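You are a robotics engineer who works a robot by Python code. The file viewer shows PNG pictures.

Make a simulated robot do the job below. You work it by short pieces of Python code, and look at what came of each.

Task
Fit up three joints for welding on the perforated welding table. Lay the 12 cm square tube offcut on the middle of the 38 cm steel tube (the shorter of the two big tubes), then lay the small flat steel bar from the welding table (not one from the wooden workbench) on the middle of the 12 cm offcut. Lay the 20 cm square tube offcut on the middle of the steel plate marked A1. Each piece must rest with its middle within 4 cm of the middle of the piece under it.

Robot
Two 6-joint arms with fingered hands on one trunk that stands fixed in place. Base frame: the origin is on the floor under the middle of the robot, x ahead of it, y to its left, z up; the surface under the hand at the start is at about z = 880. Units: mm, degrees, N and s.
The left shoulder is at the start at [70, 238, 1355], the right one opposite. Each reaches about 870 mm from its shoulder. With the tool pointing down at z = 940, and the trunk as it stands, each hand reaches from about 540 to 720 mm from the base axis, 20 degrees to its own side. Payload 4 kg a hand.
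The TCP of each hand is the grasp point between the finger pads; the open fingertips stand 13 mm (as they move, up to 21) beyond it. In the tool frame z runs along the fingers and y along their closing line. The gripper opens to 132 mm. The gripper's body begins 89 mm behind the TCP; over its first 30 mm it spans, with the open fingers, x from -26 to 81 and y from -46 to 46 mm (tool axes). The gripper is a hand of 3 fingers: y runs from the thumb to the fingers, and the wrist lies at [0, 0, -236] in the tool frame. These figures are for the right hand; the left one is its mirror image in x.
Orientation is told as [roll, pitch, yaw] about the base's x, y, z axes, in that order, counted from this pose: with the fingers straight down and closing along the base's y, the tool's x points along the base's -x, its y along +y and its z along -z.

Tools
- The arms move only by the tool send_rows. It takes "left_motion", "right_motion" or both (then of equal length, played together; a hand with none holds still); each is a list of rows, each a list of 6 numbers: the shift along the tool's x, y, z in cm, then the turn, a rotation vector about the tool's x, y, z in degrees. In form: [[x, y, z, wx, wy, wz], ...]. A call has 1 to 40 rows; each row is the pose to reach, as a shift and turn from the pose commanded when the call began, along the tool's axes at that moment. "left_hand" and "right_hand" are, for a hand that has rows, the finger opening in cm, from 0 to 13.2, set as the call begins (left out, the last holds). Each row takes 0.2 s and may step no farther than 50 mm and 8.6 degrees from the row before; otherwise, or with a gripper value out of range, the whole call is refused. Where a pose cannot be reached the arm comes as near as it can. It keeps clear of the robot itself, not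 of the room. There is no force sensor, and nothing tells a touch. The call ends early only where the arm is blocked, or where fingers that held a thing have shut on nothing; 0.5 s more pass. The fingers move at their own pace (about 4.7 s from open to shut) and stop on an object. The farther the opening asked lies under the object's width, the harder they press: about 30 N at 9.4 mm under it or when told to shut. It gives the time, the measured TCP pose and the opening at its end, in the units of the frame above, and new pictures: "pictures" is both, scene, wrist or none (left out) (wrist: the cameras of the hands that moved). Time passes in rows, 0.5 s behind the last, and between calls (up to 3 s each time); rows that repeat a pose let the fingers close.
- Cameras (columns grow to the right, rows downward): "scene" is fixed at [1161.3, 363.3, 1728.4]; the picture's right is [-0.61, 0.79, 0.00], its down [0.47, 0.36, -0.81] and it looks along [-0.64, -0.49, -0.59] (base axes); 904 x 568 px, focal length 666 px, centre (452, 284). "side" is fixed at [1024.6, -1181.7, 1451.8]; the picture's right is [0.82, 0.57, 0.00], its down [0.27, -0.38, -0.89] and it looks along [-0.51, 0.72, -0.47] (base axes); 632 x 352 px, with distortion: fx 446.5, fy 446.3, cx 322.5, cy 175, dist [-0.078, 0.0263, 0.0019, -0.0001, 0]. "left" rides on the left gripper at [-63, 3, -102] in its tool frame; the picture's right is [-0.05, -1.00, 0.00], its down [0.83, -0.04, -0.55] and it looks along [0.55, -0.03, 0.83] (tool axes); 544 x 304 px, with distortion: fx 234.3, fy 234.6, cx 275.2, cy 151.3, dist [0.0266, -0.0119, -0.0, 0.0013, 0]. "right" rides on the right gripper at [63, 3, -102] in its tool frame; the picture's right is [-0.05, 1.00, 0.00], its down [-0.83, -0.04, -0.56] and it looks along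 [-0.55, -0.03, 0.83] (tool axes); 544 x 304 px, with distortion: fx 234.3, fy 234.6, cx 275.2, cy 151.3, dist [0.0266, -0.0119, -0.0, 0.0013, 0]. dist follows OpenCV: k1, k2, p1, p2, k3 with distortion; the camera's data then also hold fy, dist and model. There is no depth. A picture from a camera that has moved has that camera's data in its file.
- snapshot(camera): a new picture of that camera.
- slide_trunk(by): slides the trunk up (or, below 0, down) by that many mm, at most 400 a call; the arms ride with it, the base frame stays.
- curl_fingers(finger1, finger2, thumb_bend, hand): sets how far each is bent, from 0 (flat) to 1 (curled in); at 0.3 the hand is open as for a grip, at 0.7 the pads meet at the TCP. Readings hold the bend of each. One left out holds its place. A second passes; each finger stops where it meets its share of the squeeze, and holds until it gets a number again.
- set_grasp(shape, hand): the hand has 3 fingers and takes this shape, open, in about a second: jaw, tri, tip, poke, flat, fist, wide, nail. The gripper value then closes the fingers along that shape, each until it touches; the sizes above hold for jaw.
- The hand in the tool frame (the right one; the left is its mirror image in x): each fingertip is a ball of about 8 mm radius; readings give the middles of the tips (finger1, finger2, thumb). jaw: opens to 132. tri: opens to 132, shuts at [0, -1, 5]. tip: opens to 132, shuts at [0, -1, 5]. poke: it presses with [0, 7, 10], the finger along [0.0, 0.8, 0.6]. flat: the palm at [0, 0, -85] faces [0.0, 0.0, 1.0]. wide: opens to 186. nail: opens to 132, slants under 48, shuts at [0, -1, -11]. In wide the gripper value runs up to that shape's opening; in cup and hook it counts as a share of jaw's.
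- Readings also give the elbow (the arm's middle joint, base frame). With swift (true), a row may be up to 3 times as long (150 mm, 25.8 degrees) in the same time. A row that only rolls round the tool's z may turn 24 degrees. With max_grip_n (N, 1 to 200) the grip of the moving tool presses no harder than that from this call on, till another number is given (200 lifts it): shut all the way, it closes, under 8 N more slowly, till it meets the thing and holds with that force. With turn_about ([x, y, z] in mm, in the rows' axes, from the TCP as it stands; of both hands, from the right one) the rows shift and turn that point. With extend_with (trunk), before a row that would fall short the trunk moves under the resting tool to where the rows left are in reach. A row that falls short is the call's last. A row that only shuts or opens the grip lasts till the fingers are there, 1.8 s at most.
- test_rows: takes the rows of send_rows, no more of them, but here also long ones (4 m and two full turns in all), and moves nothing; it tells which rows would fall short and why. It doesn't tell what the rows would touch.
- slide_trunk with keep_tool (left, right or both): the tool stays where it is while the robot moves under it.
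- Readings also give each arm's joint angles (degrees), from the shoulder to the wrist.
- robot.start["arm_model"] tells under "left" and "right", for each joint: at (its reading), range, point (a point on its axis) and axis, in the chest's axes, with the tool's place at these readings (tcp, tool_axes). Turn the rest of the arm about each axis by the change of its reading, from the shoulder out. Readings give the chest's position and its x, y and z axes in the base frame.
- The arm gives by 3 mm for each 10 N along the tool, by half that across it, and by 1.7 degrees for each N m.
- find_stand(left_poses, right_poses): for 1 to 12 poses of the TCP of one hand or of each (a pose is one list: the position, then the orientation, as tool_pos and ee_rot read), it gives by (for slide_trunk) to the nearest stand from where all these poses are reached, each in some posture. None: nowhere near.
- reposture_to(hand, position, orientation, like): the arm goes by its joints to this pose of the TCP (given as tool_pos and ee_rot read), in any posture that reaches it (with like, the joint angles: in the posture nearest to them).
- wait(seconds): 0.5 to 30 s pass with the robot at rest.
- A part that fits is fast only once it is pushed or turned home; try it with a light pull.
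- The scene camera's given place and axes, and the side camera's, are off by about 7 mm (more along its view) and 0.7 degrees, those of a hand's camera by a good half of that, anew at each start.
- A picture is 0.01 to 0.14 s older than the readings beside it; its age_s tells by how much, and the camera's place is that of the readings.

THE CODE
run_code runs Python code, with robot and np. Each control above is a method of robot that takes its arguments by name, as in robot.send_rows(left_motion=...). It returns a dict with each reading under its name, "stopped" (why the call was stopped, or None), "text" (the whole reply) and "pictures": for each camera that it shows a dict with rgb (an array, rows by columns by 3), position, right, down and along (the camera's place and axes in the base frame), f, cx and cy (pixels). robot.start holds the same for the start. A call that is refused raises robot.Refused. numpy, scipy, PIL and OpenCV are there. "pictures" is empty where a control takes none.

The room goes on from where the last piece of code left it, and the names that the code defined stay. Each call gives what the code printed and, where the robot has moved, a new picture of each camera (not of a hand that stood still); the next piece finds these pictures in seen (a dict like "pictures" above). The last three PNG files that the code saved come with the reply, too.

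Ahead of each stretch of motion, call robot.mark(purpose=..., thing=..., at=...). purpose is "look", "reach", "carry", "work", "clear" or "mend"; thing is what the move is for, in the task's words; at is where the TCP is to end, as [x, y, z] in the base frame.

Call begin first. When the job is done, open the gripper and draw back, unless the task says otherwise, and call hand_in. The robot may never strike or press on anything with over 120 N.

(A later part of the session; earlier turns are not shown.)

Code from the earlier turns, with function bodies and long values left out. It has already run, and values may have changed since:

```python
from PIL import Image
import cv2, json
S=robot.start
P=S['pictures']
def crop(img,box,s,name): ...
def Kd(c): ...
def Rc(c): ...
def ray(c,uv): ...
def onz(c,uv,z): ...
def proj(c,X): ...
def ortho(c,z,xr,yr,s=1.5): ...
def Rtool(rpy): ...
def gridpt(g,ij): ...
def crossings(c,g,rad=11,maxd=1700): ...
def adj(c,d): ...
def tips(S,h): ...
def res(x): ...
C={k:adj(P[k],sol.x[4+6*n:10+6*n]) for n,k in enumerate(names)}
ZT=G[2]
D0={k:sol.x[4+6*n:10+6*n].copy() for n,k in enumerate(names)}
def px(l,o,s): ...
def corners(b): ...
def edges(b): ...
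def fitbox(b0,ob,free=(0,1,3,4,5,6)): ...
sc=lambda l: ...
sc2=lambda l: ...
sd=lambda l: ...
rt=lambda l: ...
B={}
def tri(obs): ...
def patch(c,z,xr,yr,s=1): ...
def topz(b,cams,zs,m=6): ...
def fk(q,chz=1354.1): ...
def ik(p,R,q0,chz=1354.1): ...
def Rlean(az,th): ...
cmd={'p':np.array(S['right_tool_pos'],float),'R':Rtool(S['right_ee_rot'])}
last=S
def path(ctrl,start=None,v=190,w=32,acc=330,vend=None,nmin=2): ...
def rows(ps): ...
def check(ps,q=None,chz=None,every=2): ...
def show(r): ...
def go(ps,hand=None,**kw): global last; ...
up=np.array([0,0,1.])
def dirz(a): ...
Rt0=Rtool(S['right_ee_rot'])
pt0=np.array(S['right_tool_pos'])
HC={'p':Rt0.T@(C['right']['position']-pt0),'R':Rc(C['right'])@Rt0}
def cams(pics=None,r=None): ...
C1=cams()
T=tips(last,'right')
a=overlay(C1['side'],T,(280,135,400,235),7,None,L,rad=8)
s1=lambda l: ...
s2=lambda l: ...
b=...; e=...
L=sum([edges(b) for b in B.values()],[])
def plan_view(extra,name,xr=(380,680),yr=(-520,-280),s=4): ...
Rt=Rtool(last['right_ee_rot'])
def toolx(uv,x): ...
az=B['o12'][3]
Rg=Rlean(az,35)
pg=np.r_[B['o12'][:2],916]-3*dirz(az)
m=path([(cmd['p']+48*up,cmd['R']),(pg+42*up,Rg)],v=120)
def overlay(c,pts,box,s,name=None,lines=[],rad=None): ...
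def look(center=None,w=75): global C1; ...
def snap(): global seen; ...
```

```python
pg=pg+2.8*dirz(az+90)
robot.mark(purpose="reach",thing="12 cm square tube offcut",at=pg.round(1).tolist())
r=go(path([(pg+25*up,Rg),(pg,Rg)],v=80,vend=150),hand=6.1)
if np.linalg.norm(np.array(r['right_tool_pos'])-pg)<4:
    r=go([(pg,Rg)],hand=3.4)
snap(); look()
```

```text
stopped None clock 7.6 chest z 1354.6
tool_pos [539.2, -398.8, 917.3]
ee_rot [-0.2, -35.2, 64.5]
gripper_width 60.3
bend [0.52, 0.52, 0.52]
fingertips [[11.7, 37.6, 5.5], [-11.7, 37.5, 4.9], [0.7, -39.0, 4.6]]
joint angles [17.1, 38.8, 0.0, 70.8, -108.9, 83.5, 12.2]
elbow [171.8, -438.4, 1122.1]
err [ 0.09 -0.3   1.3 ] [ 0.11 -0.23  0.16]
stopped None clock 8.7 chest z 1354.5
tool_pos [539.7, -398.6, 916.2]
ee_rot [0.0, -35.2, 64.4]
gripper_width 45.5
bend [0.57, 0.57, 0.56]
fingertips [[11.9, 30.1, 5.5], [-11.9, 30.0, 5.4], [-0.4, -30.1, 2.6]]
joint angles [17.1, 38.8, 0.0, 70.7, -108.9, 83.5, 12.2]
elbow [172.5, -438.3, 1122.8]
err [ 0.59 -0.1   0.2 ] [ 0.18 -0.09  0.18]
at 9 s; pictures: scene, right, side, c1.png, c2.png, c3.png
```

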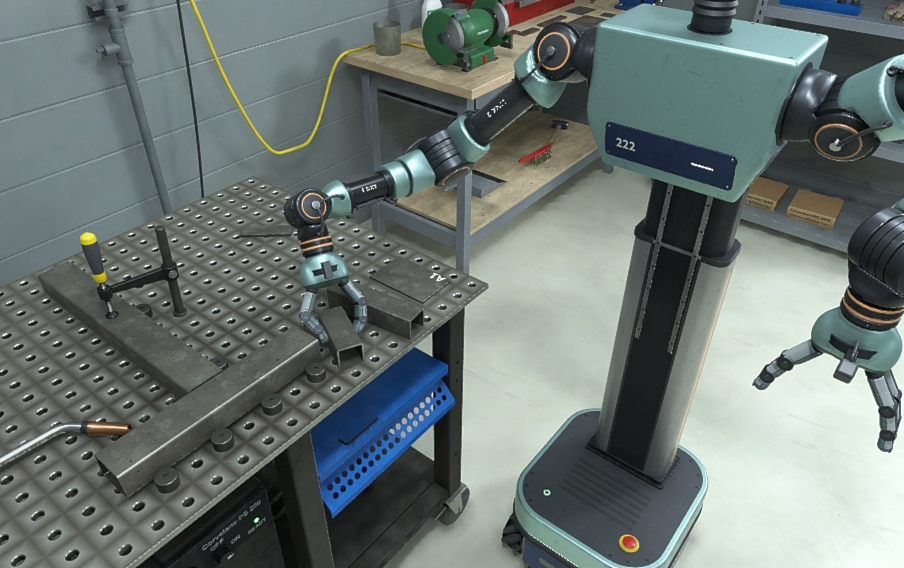

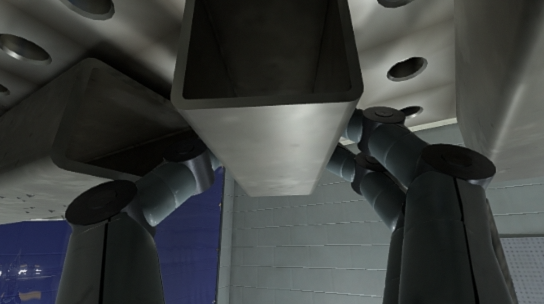

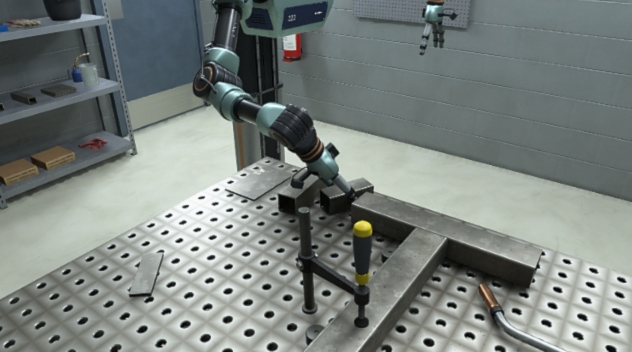

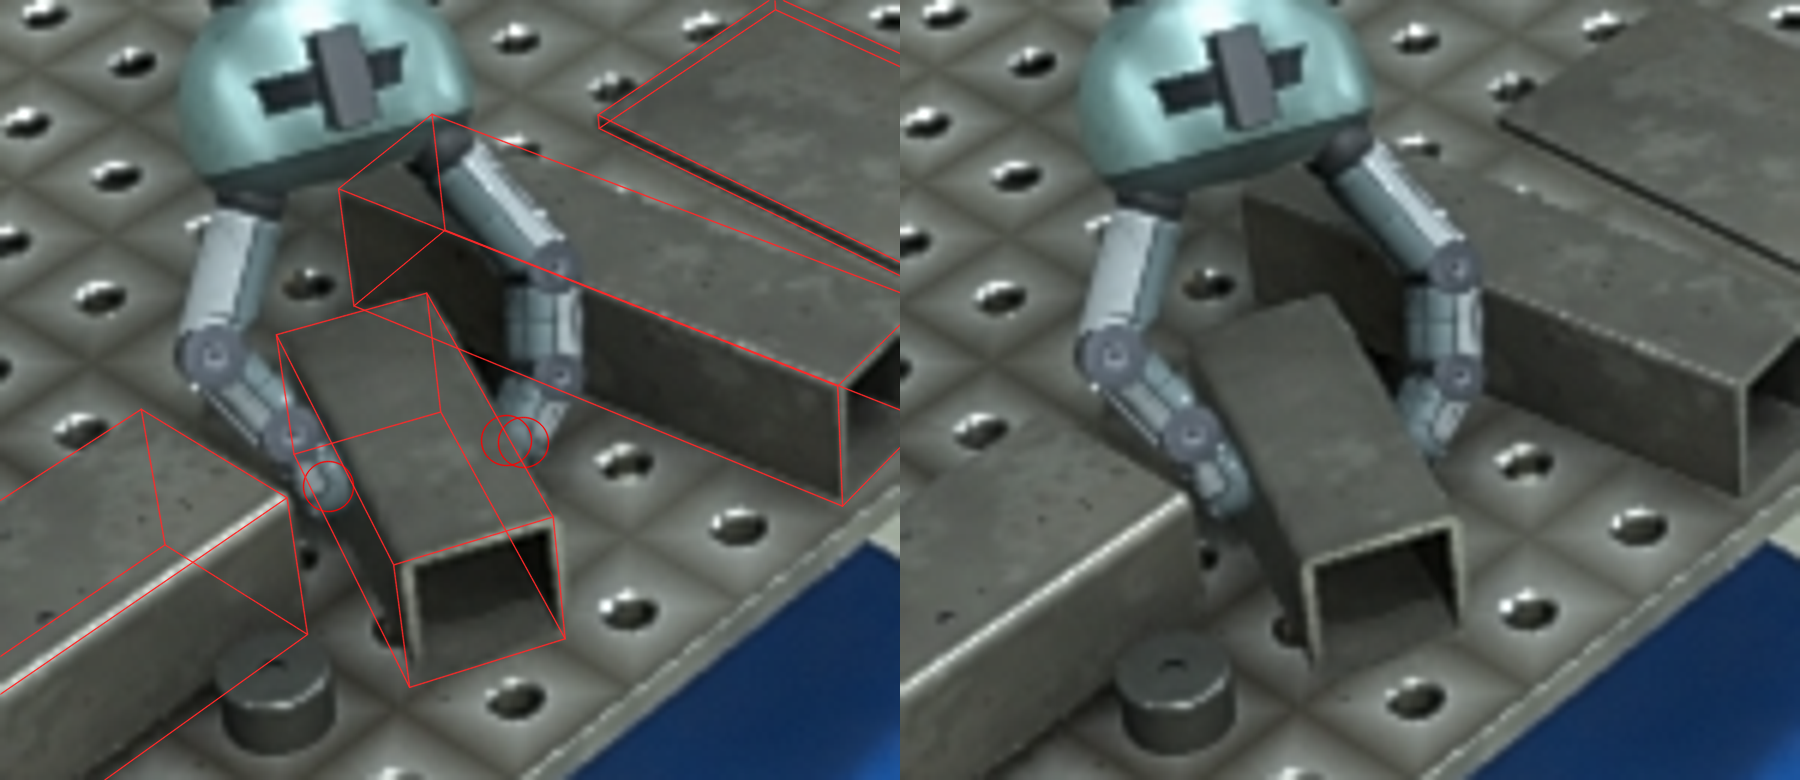

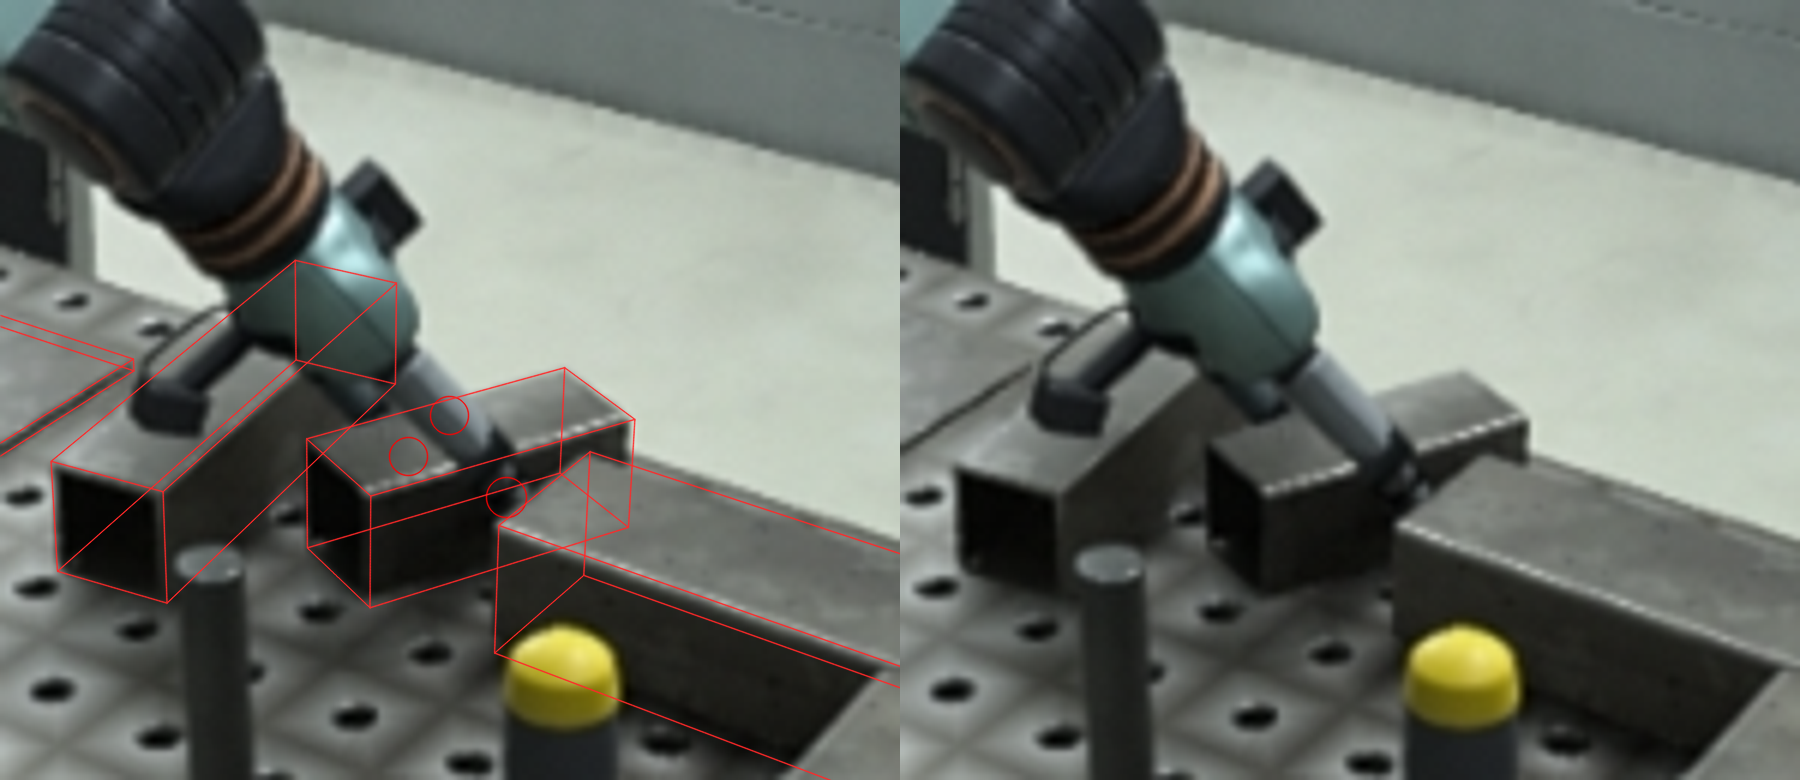

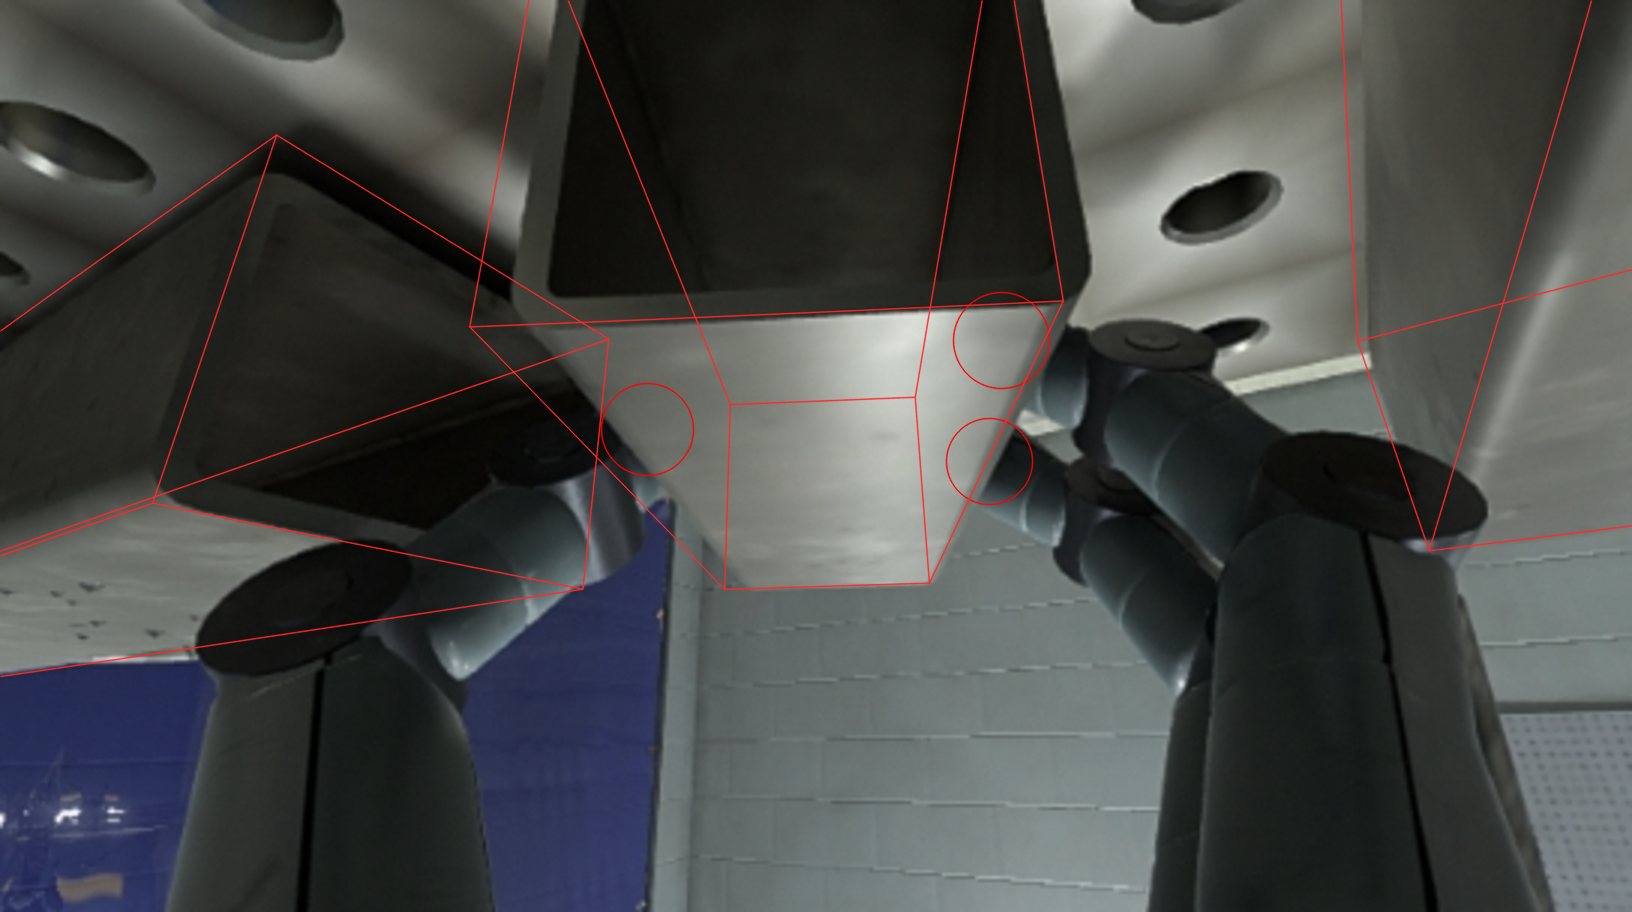

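```python
ZS=883.0
for k in('o12','o20'): B[k][2]=ZS; B[k][5:7]=47.7
B['plate'][[2,6]]=ZS,4; B['bar'][[2,6]]=ZS,5.6; B['t38'][[2,6]]=ZS,53.6
B['o12'][:2]+=2.7*dirz(az+90)[:2]
def attach(k):
    Rt=Rtool(last['right_ee_rot']); return (corners(B[k])-last['right_tool_pos'])@Rt
def follow(k,loc):
    c=loc@Rtool(last['right_ee_rot']).T+last['right_tool_pos']; m=c[:4].mean(0); d=c[0]-c[3]
    B[k][:4]=[*m,np.degrees(np.arctan2(d[1],d[0]))]; print(k,B[k]); return c
loc=attach('o12')
Rp=Rlean(0,35); pp=np.array([776,-428.5,916+53.6])
m=path([(pg+50*up,Rg),(pg+98*up,Rg),(pp+45*up-20*dirz(0),Rp),(pp+14*up,Rp)],v=150,w=30,acc=220,vend=150)
check(m,every=4); t=robot.test_rows(right_motion=rows(m))['text']; print(t)
if 'every row' in t:
    robot.mark(purpose="carry",thing="12 cm square tube offcut",at=pp.round(1).tolist())
    r=go(m); follow('o12',loc); snap(); look()
```

```text
0 [ 539. -398.  922.] [  18.   39.    0.   71. -109.   84.   13.] 0.0 elbow [ 174. -438. 1126.] R 553.0
4 [ 555. -401. 1005.] [  20.   44.    0.   80. -106.   88.   27.] 0.0 elbow [ 179. -460. 1149.] R 525.0
8 [ 634. -412. 1014.] [  29.   36.    0.   75. -123.   81.   46.] 0.0 elbow [ 221. -427. 1143.] R 541.0
12 [ 715. -422. 1010.] [  40.   26.    0.   62. -145.   72.   64.] 0.0 elbow [ 280. -377. 1154.] R 576.0
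16 [ 774. -428.  987.] [  54.   19.    0.   35. -159.   58.   72.] 0.0 elbow [ 335. -340. 1202.] R 624.0
17 [ 776. -428.  984.] [  56.   19.    0.   33. -159.   56.   71.] 0.0 elbow [ 338. -339. 1207.] R 627.0
every row is in reach
right fingertips at the last pose, as now bent (base frame): [[768.0, -399.0, 973.0], [788.0, -399.0, 987.0], [777.0, -460.0, 982.0]]
stopped None clock 13.6 chest z 1356.1
tool_pos [774.9, -429.0, 984.8]
ee_rot [0.0, -34.7, 0.0]
gripper_width 45.4
bend [0.57, 0.57, 0.56]
fingertips [[11.9, 30.1, 5.5], [-11.9, 30.0, 5.4], [-0.4, -30.1, 2.6]]
joint angles [53.3, 19.0, 0.0, 37.4, -158.7, 58.6, 72.3]
elbow [332.3, -342.7, 1199.1]
err [-1.1 -0.5  1.2] [0.  0.3 0. ]
o12 [ 777.45 -428.54  951.58   -0.18  120.72   47.7    47.7 ]
at 14 s; pictures: scene, right, side, c1.png, c2.png, c3.png
```

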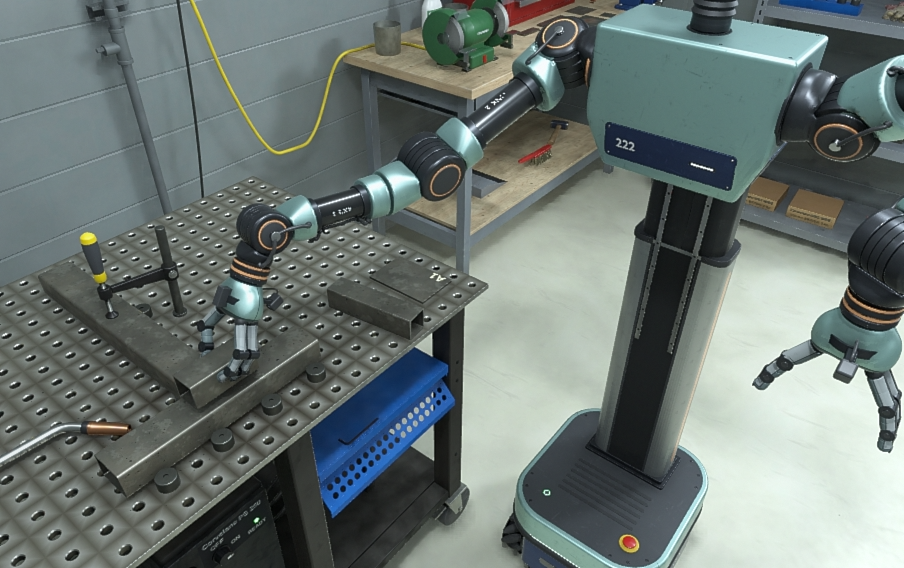

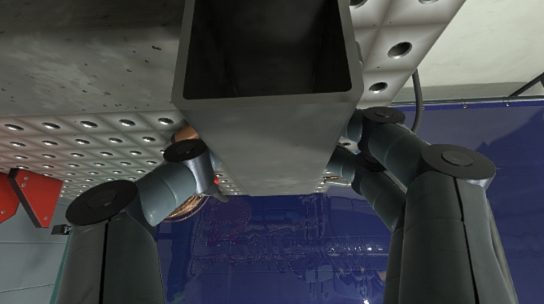

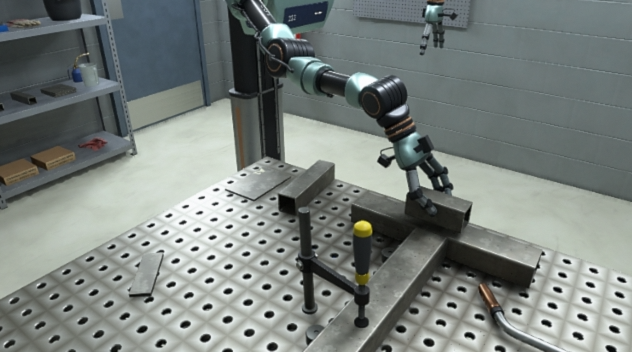

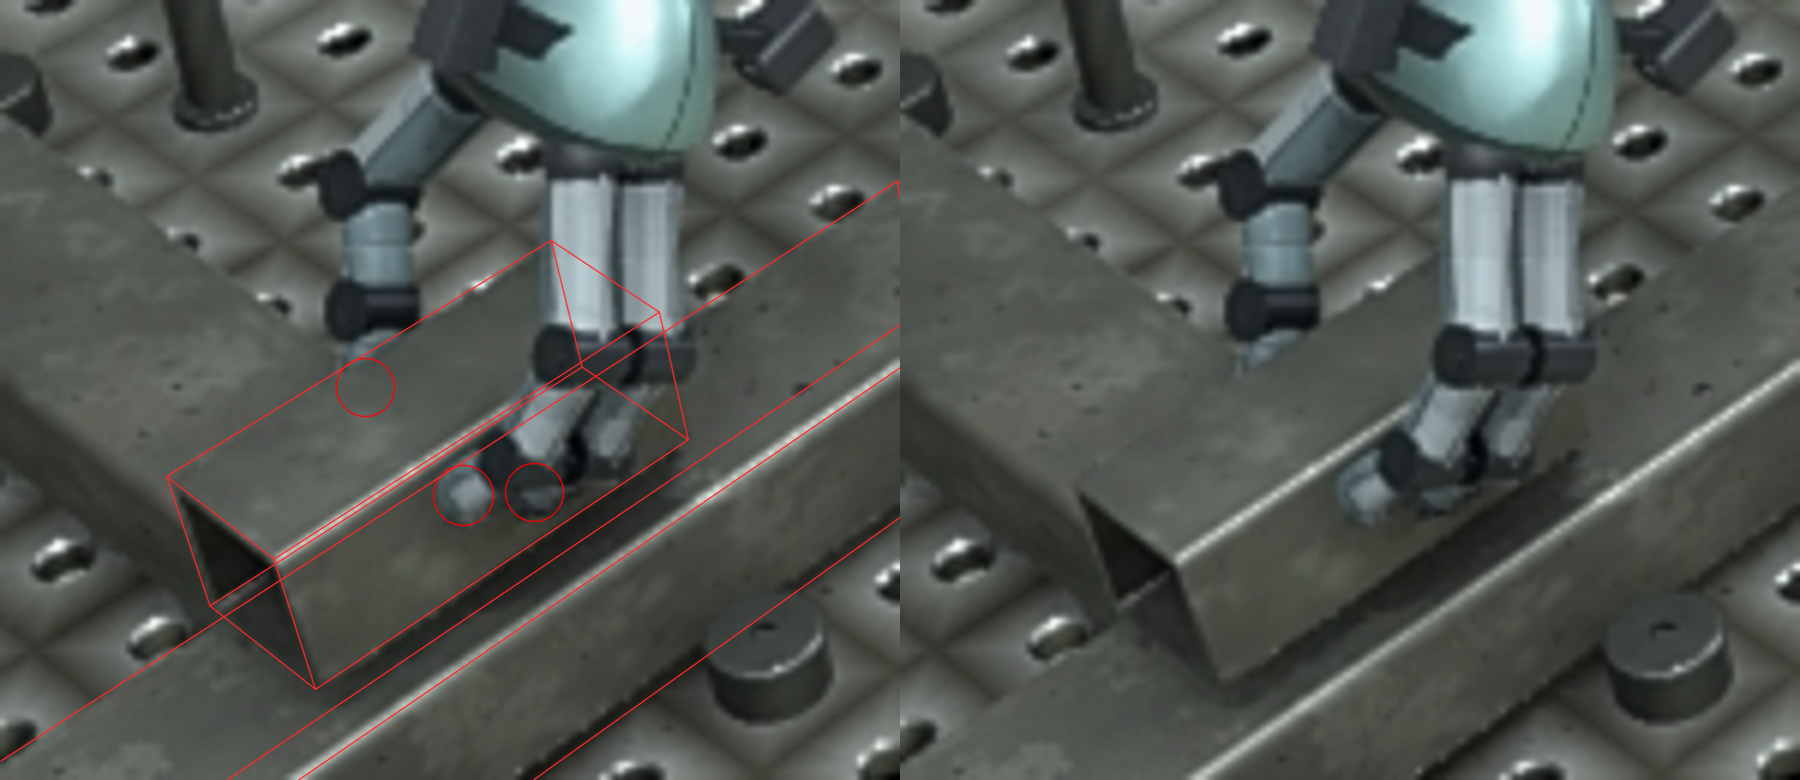

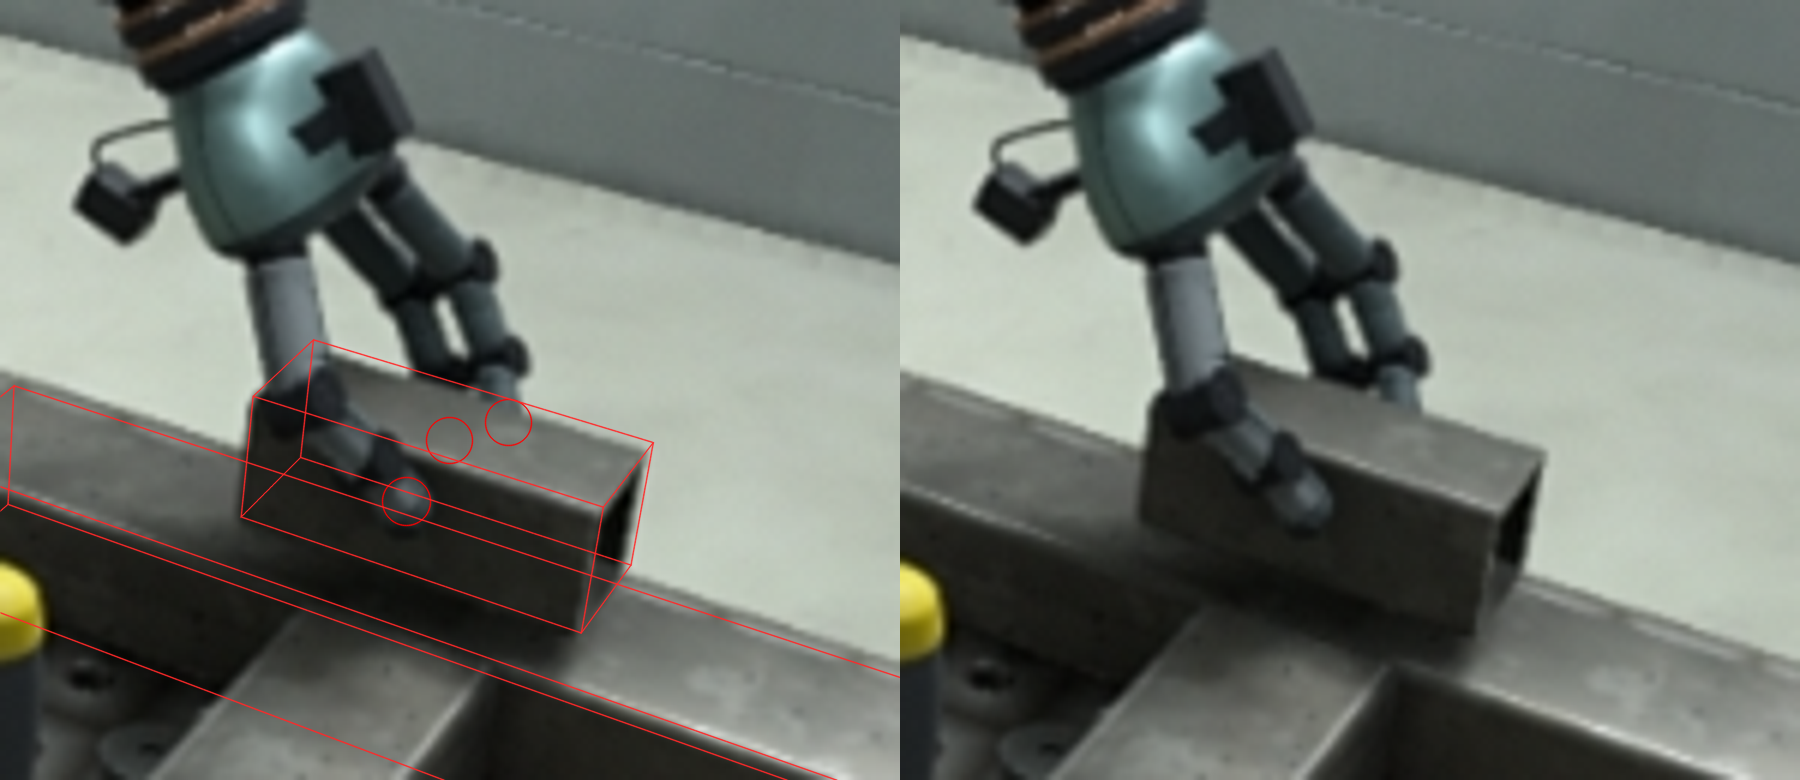

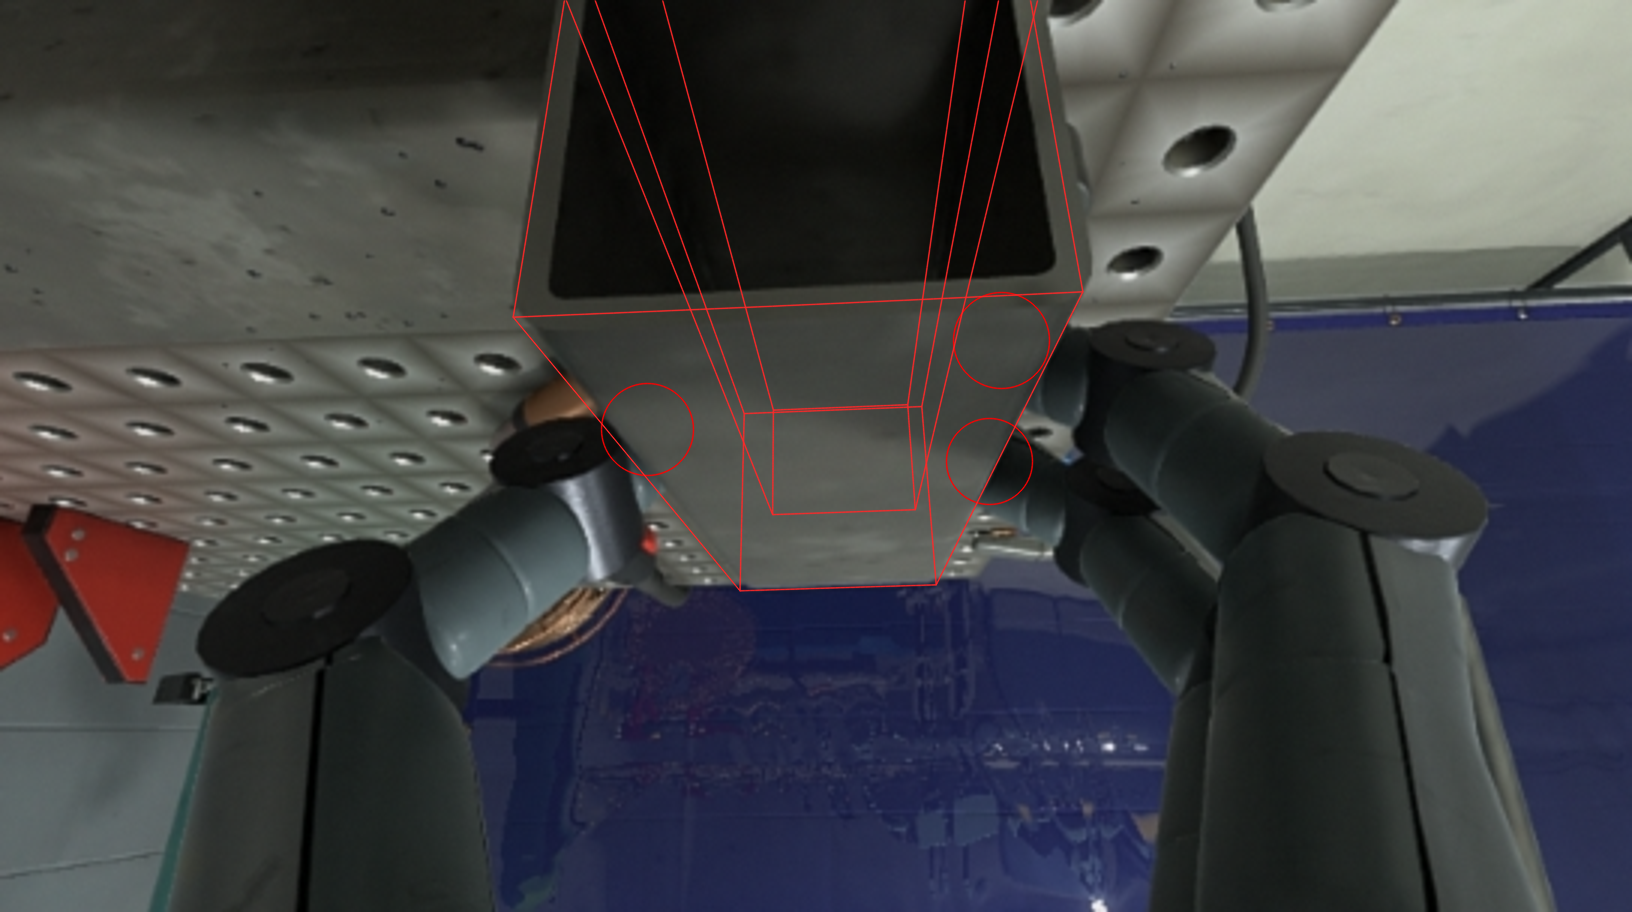

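```python
pp=np.array([779,-428.3,969.0])
m=path([(pp,Rp)],v=40,acc=150,vend=50); t=robot.test_rows(right_motion=rows(m))['text']; print(t)
if 'every row' in t:
    robot.mark(purpose="carry",thing="12 cm square tube offcut",at=pp.round(1).tolist())
    r=go(m); follow('o12',loc); snap(); look()
    print(topz(B['o12'],[C1['scene'],C1['side']],np.arange(978,992,.25)))
```

```text
every row is in reach
right fingertips at the last pose, as now bent (base frame): [[771.0, -399.0, 959.0], [791.0, -399.0, 973.0], [780.0, -460.0, 967.0]]
stopped None clock 14.5 chest z 1354.3
tool_pos [777.3, -428.5, 972.2]
ee_rot [0.1, -34.8, 0.0]
gripper_width 45.5
bend [0.57, 0.57, 0.56]
fingertips [[11.9, 30.1, 5.5], [-11.9, 30.0, 5.4], [-0.4, -30.1, 2.6]]
joint angles [55.6, 18.4, 0.0, 31.2, -158.6, 54.6, 70.6]
elbow [340.8, -338.0, 1207.7]
err [-1.7 -0.2  3.2] [0.08 0.2  0.06]
o12 [ 779.9  -427.99  938.98   -0.12  120.72   47.7    47.7 ]
(np.float64(987.75), np.float64(0.1768376801144167))
at 15 s; pictures: scene, right, side, c1.png, c2.png, c3.png
```

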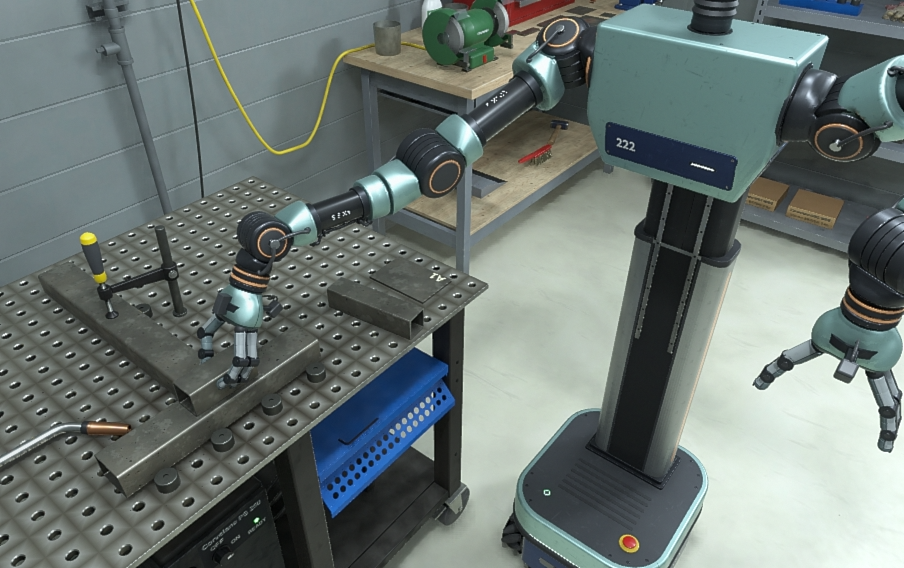

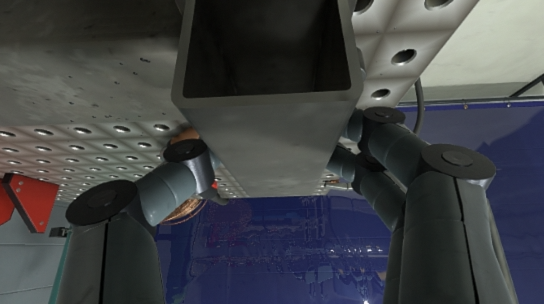

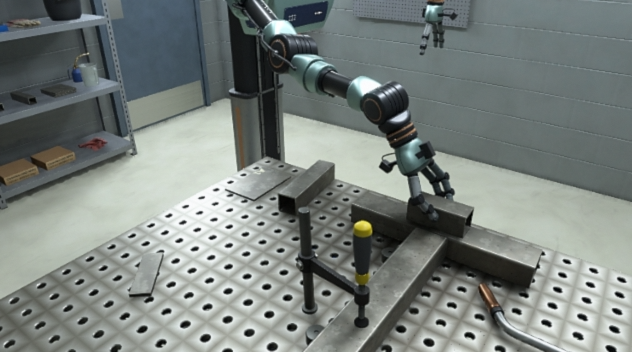

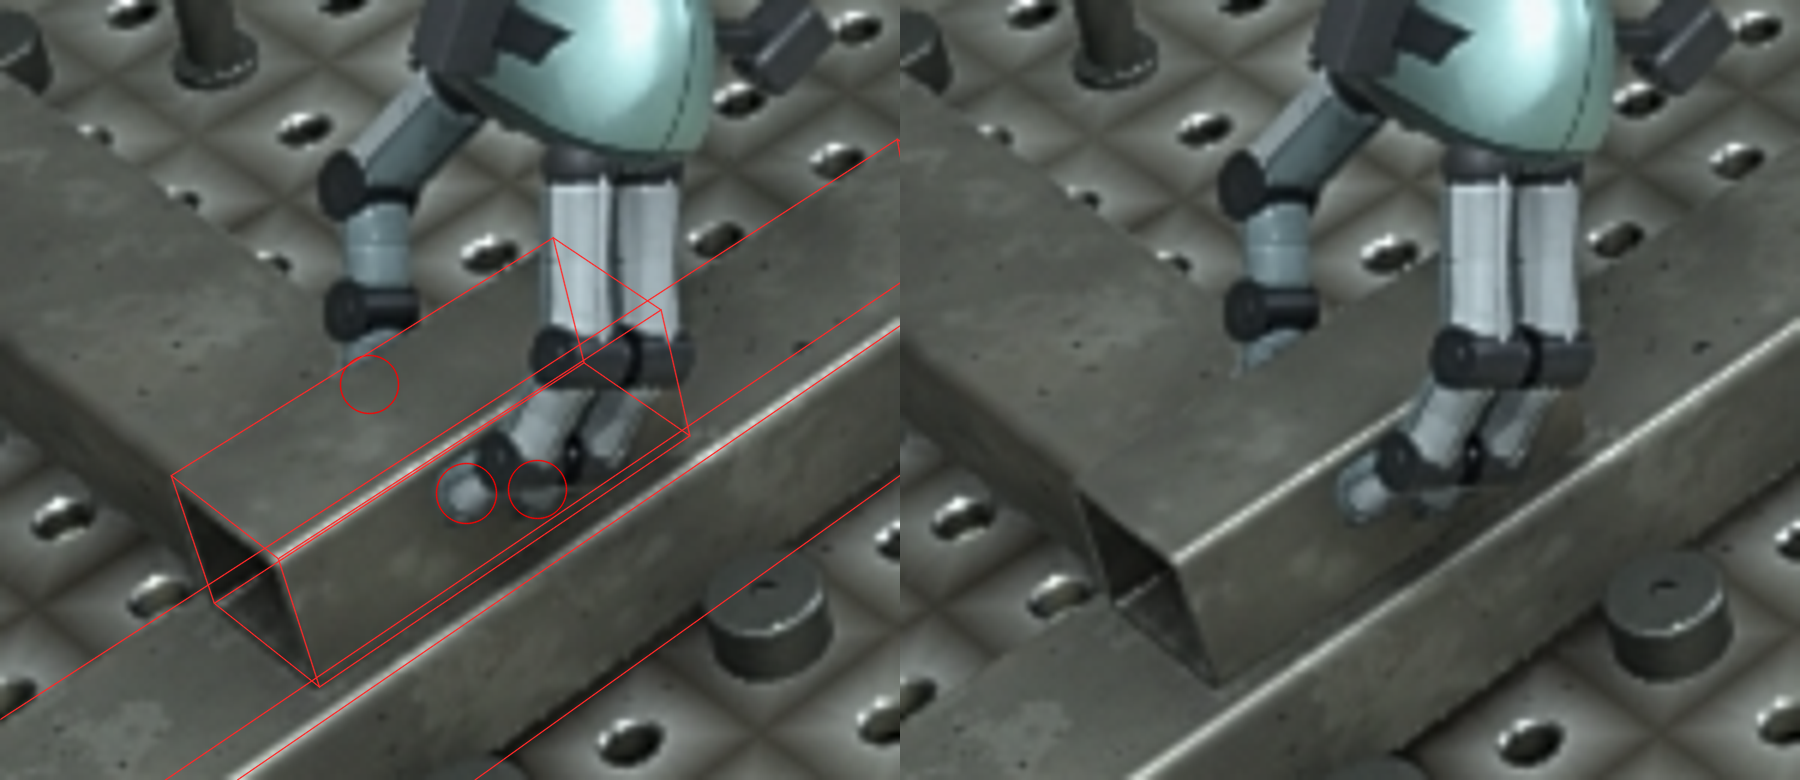

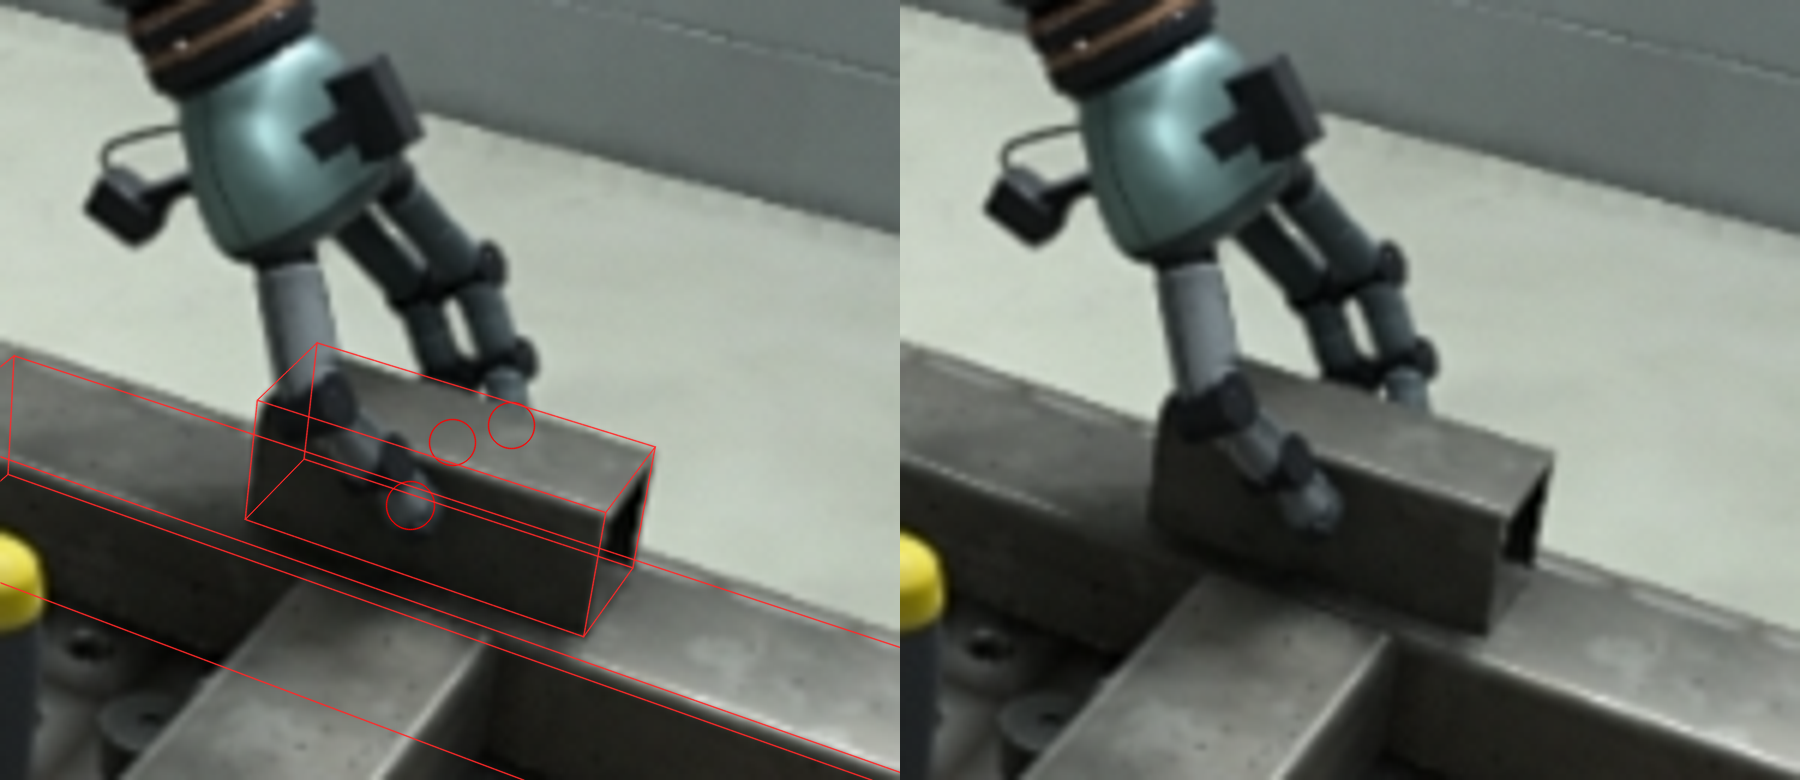

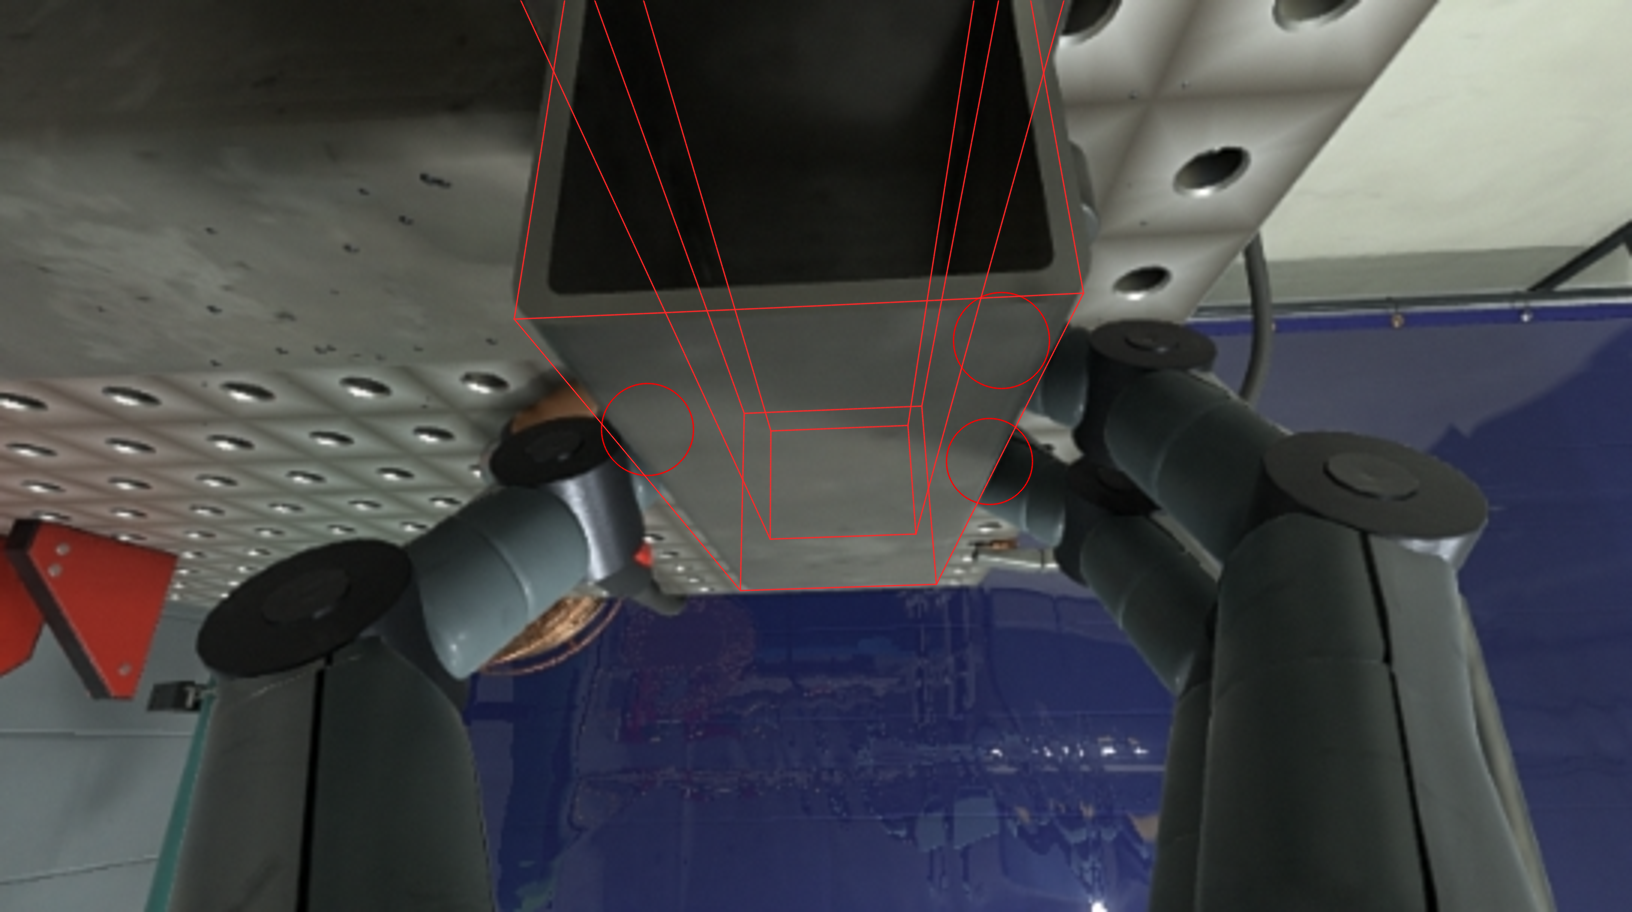

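```python
r=robot.snapshot(camera='scene'); print(r['text'])
im=r['pictures']['scene']['rgb']
def big(im,box,s): 
    i=Image.fromarray(im).crop(box); return np.array(i.resize((i.width*s,i.height*s),Image.LANCZOS))
Image.fromarray(np.hstack([big(im,(745,350,795,400),16),big(im,(862,408,912,458),16)])).save('c1.png')
gm=lambda a:(255*(a/255.)**0.6).astype(np.uint8)
Image.fromarray(gm(np.hstack([big(P['right']['rgb'],(80,110,170,200),9),big(P['right']['rgb'],(390,85,480,175),9)]))).save('c2.png')
Image.fromarray(np.hstack([big(P['side']['rgb'],(120,245,180,305),14),big(P['right']['rgb'],(0,30,60,90),14)])).save('c3.png')
```

```text
taken
at 15 s; pictures: c1.png, c2.png, c3.png
```

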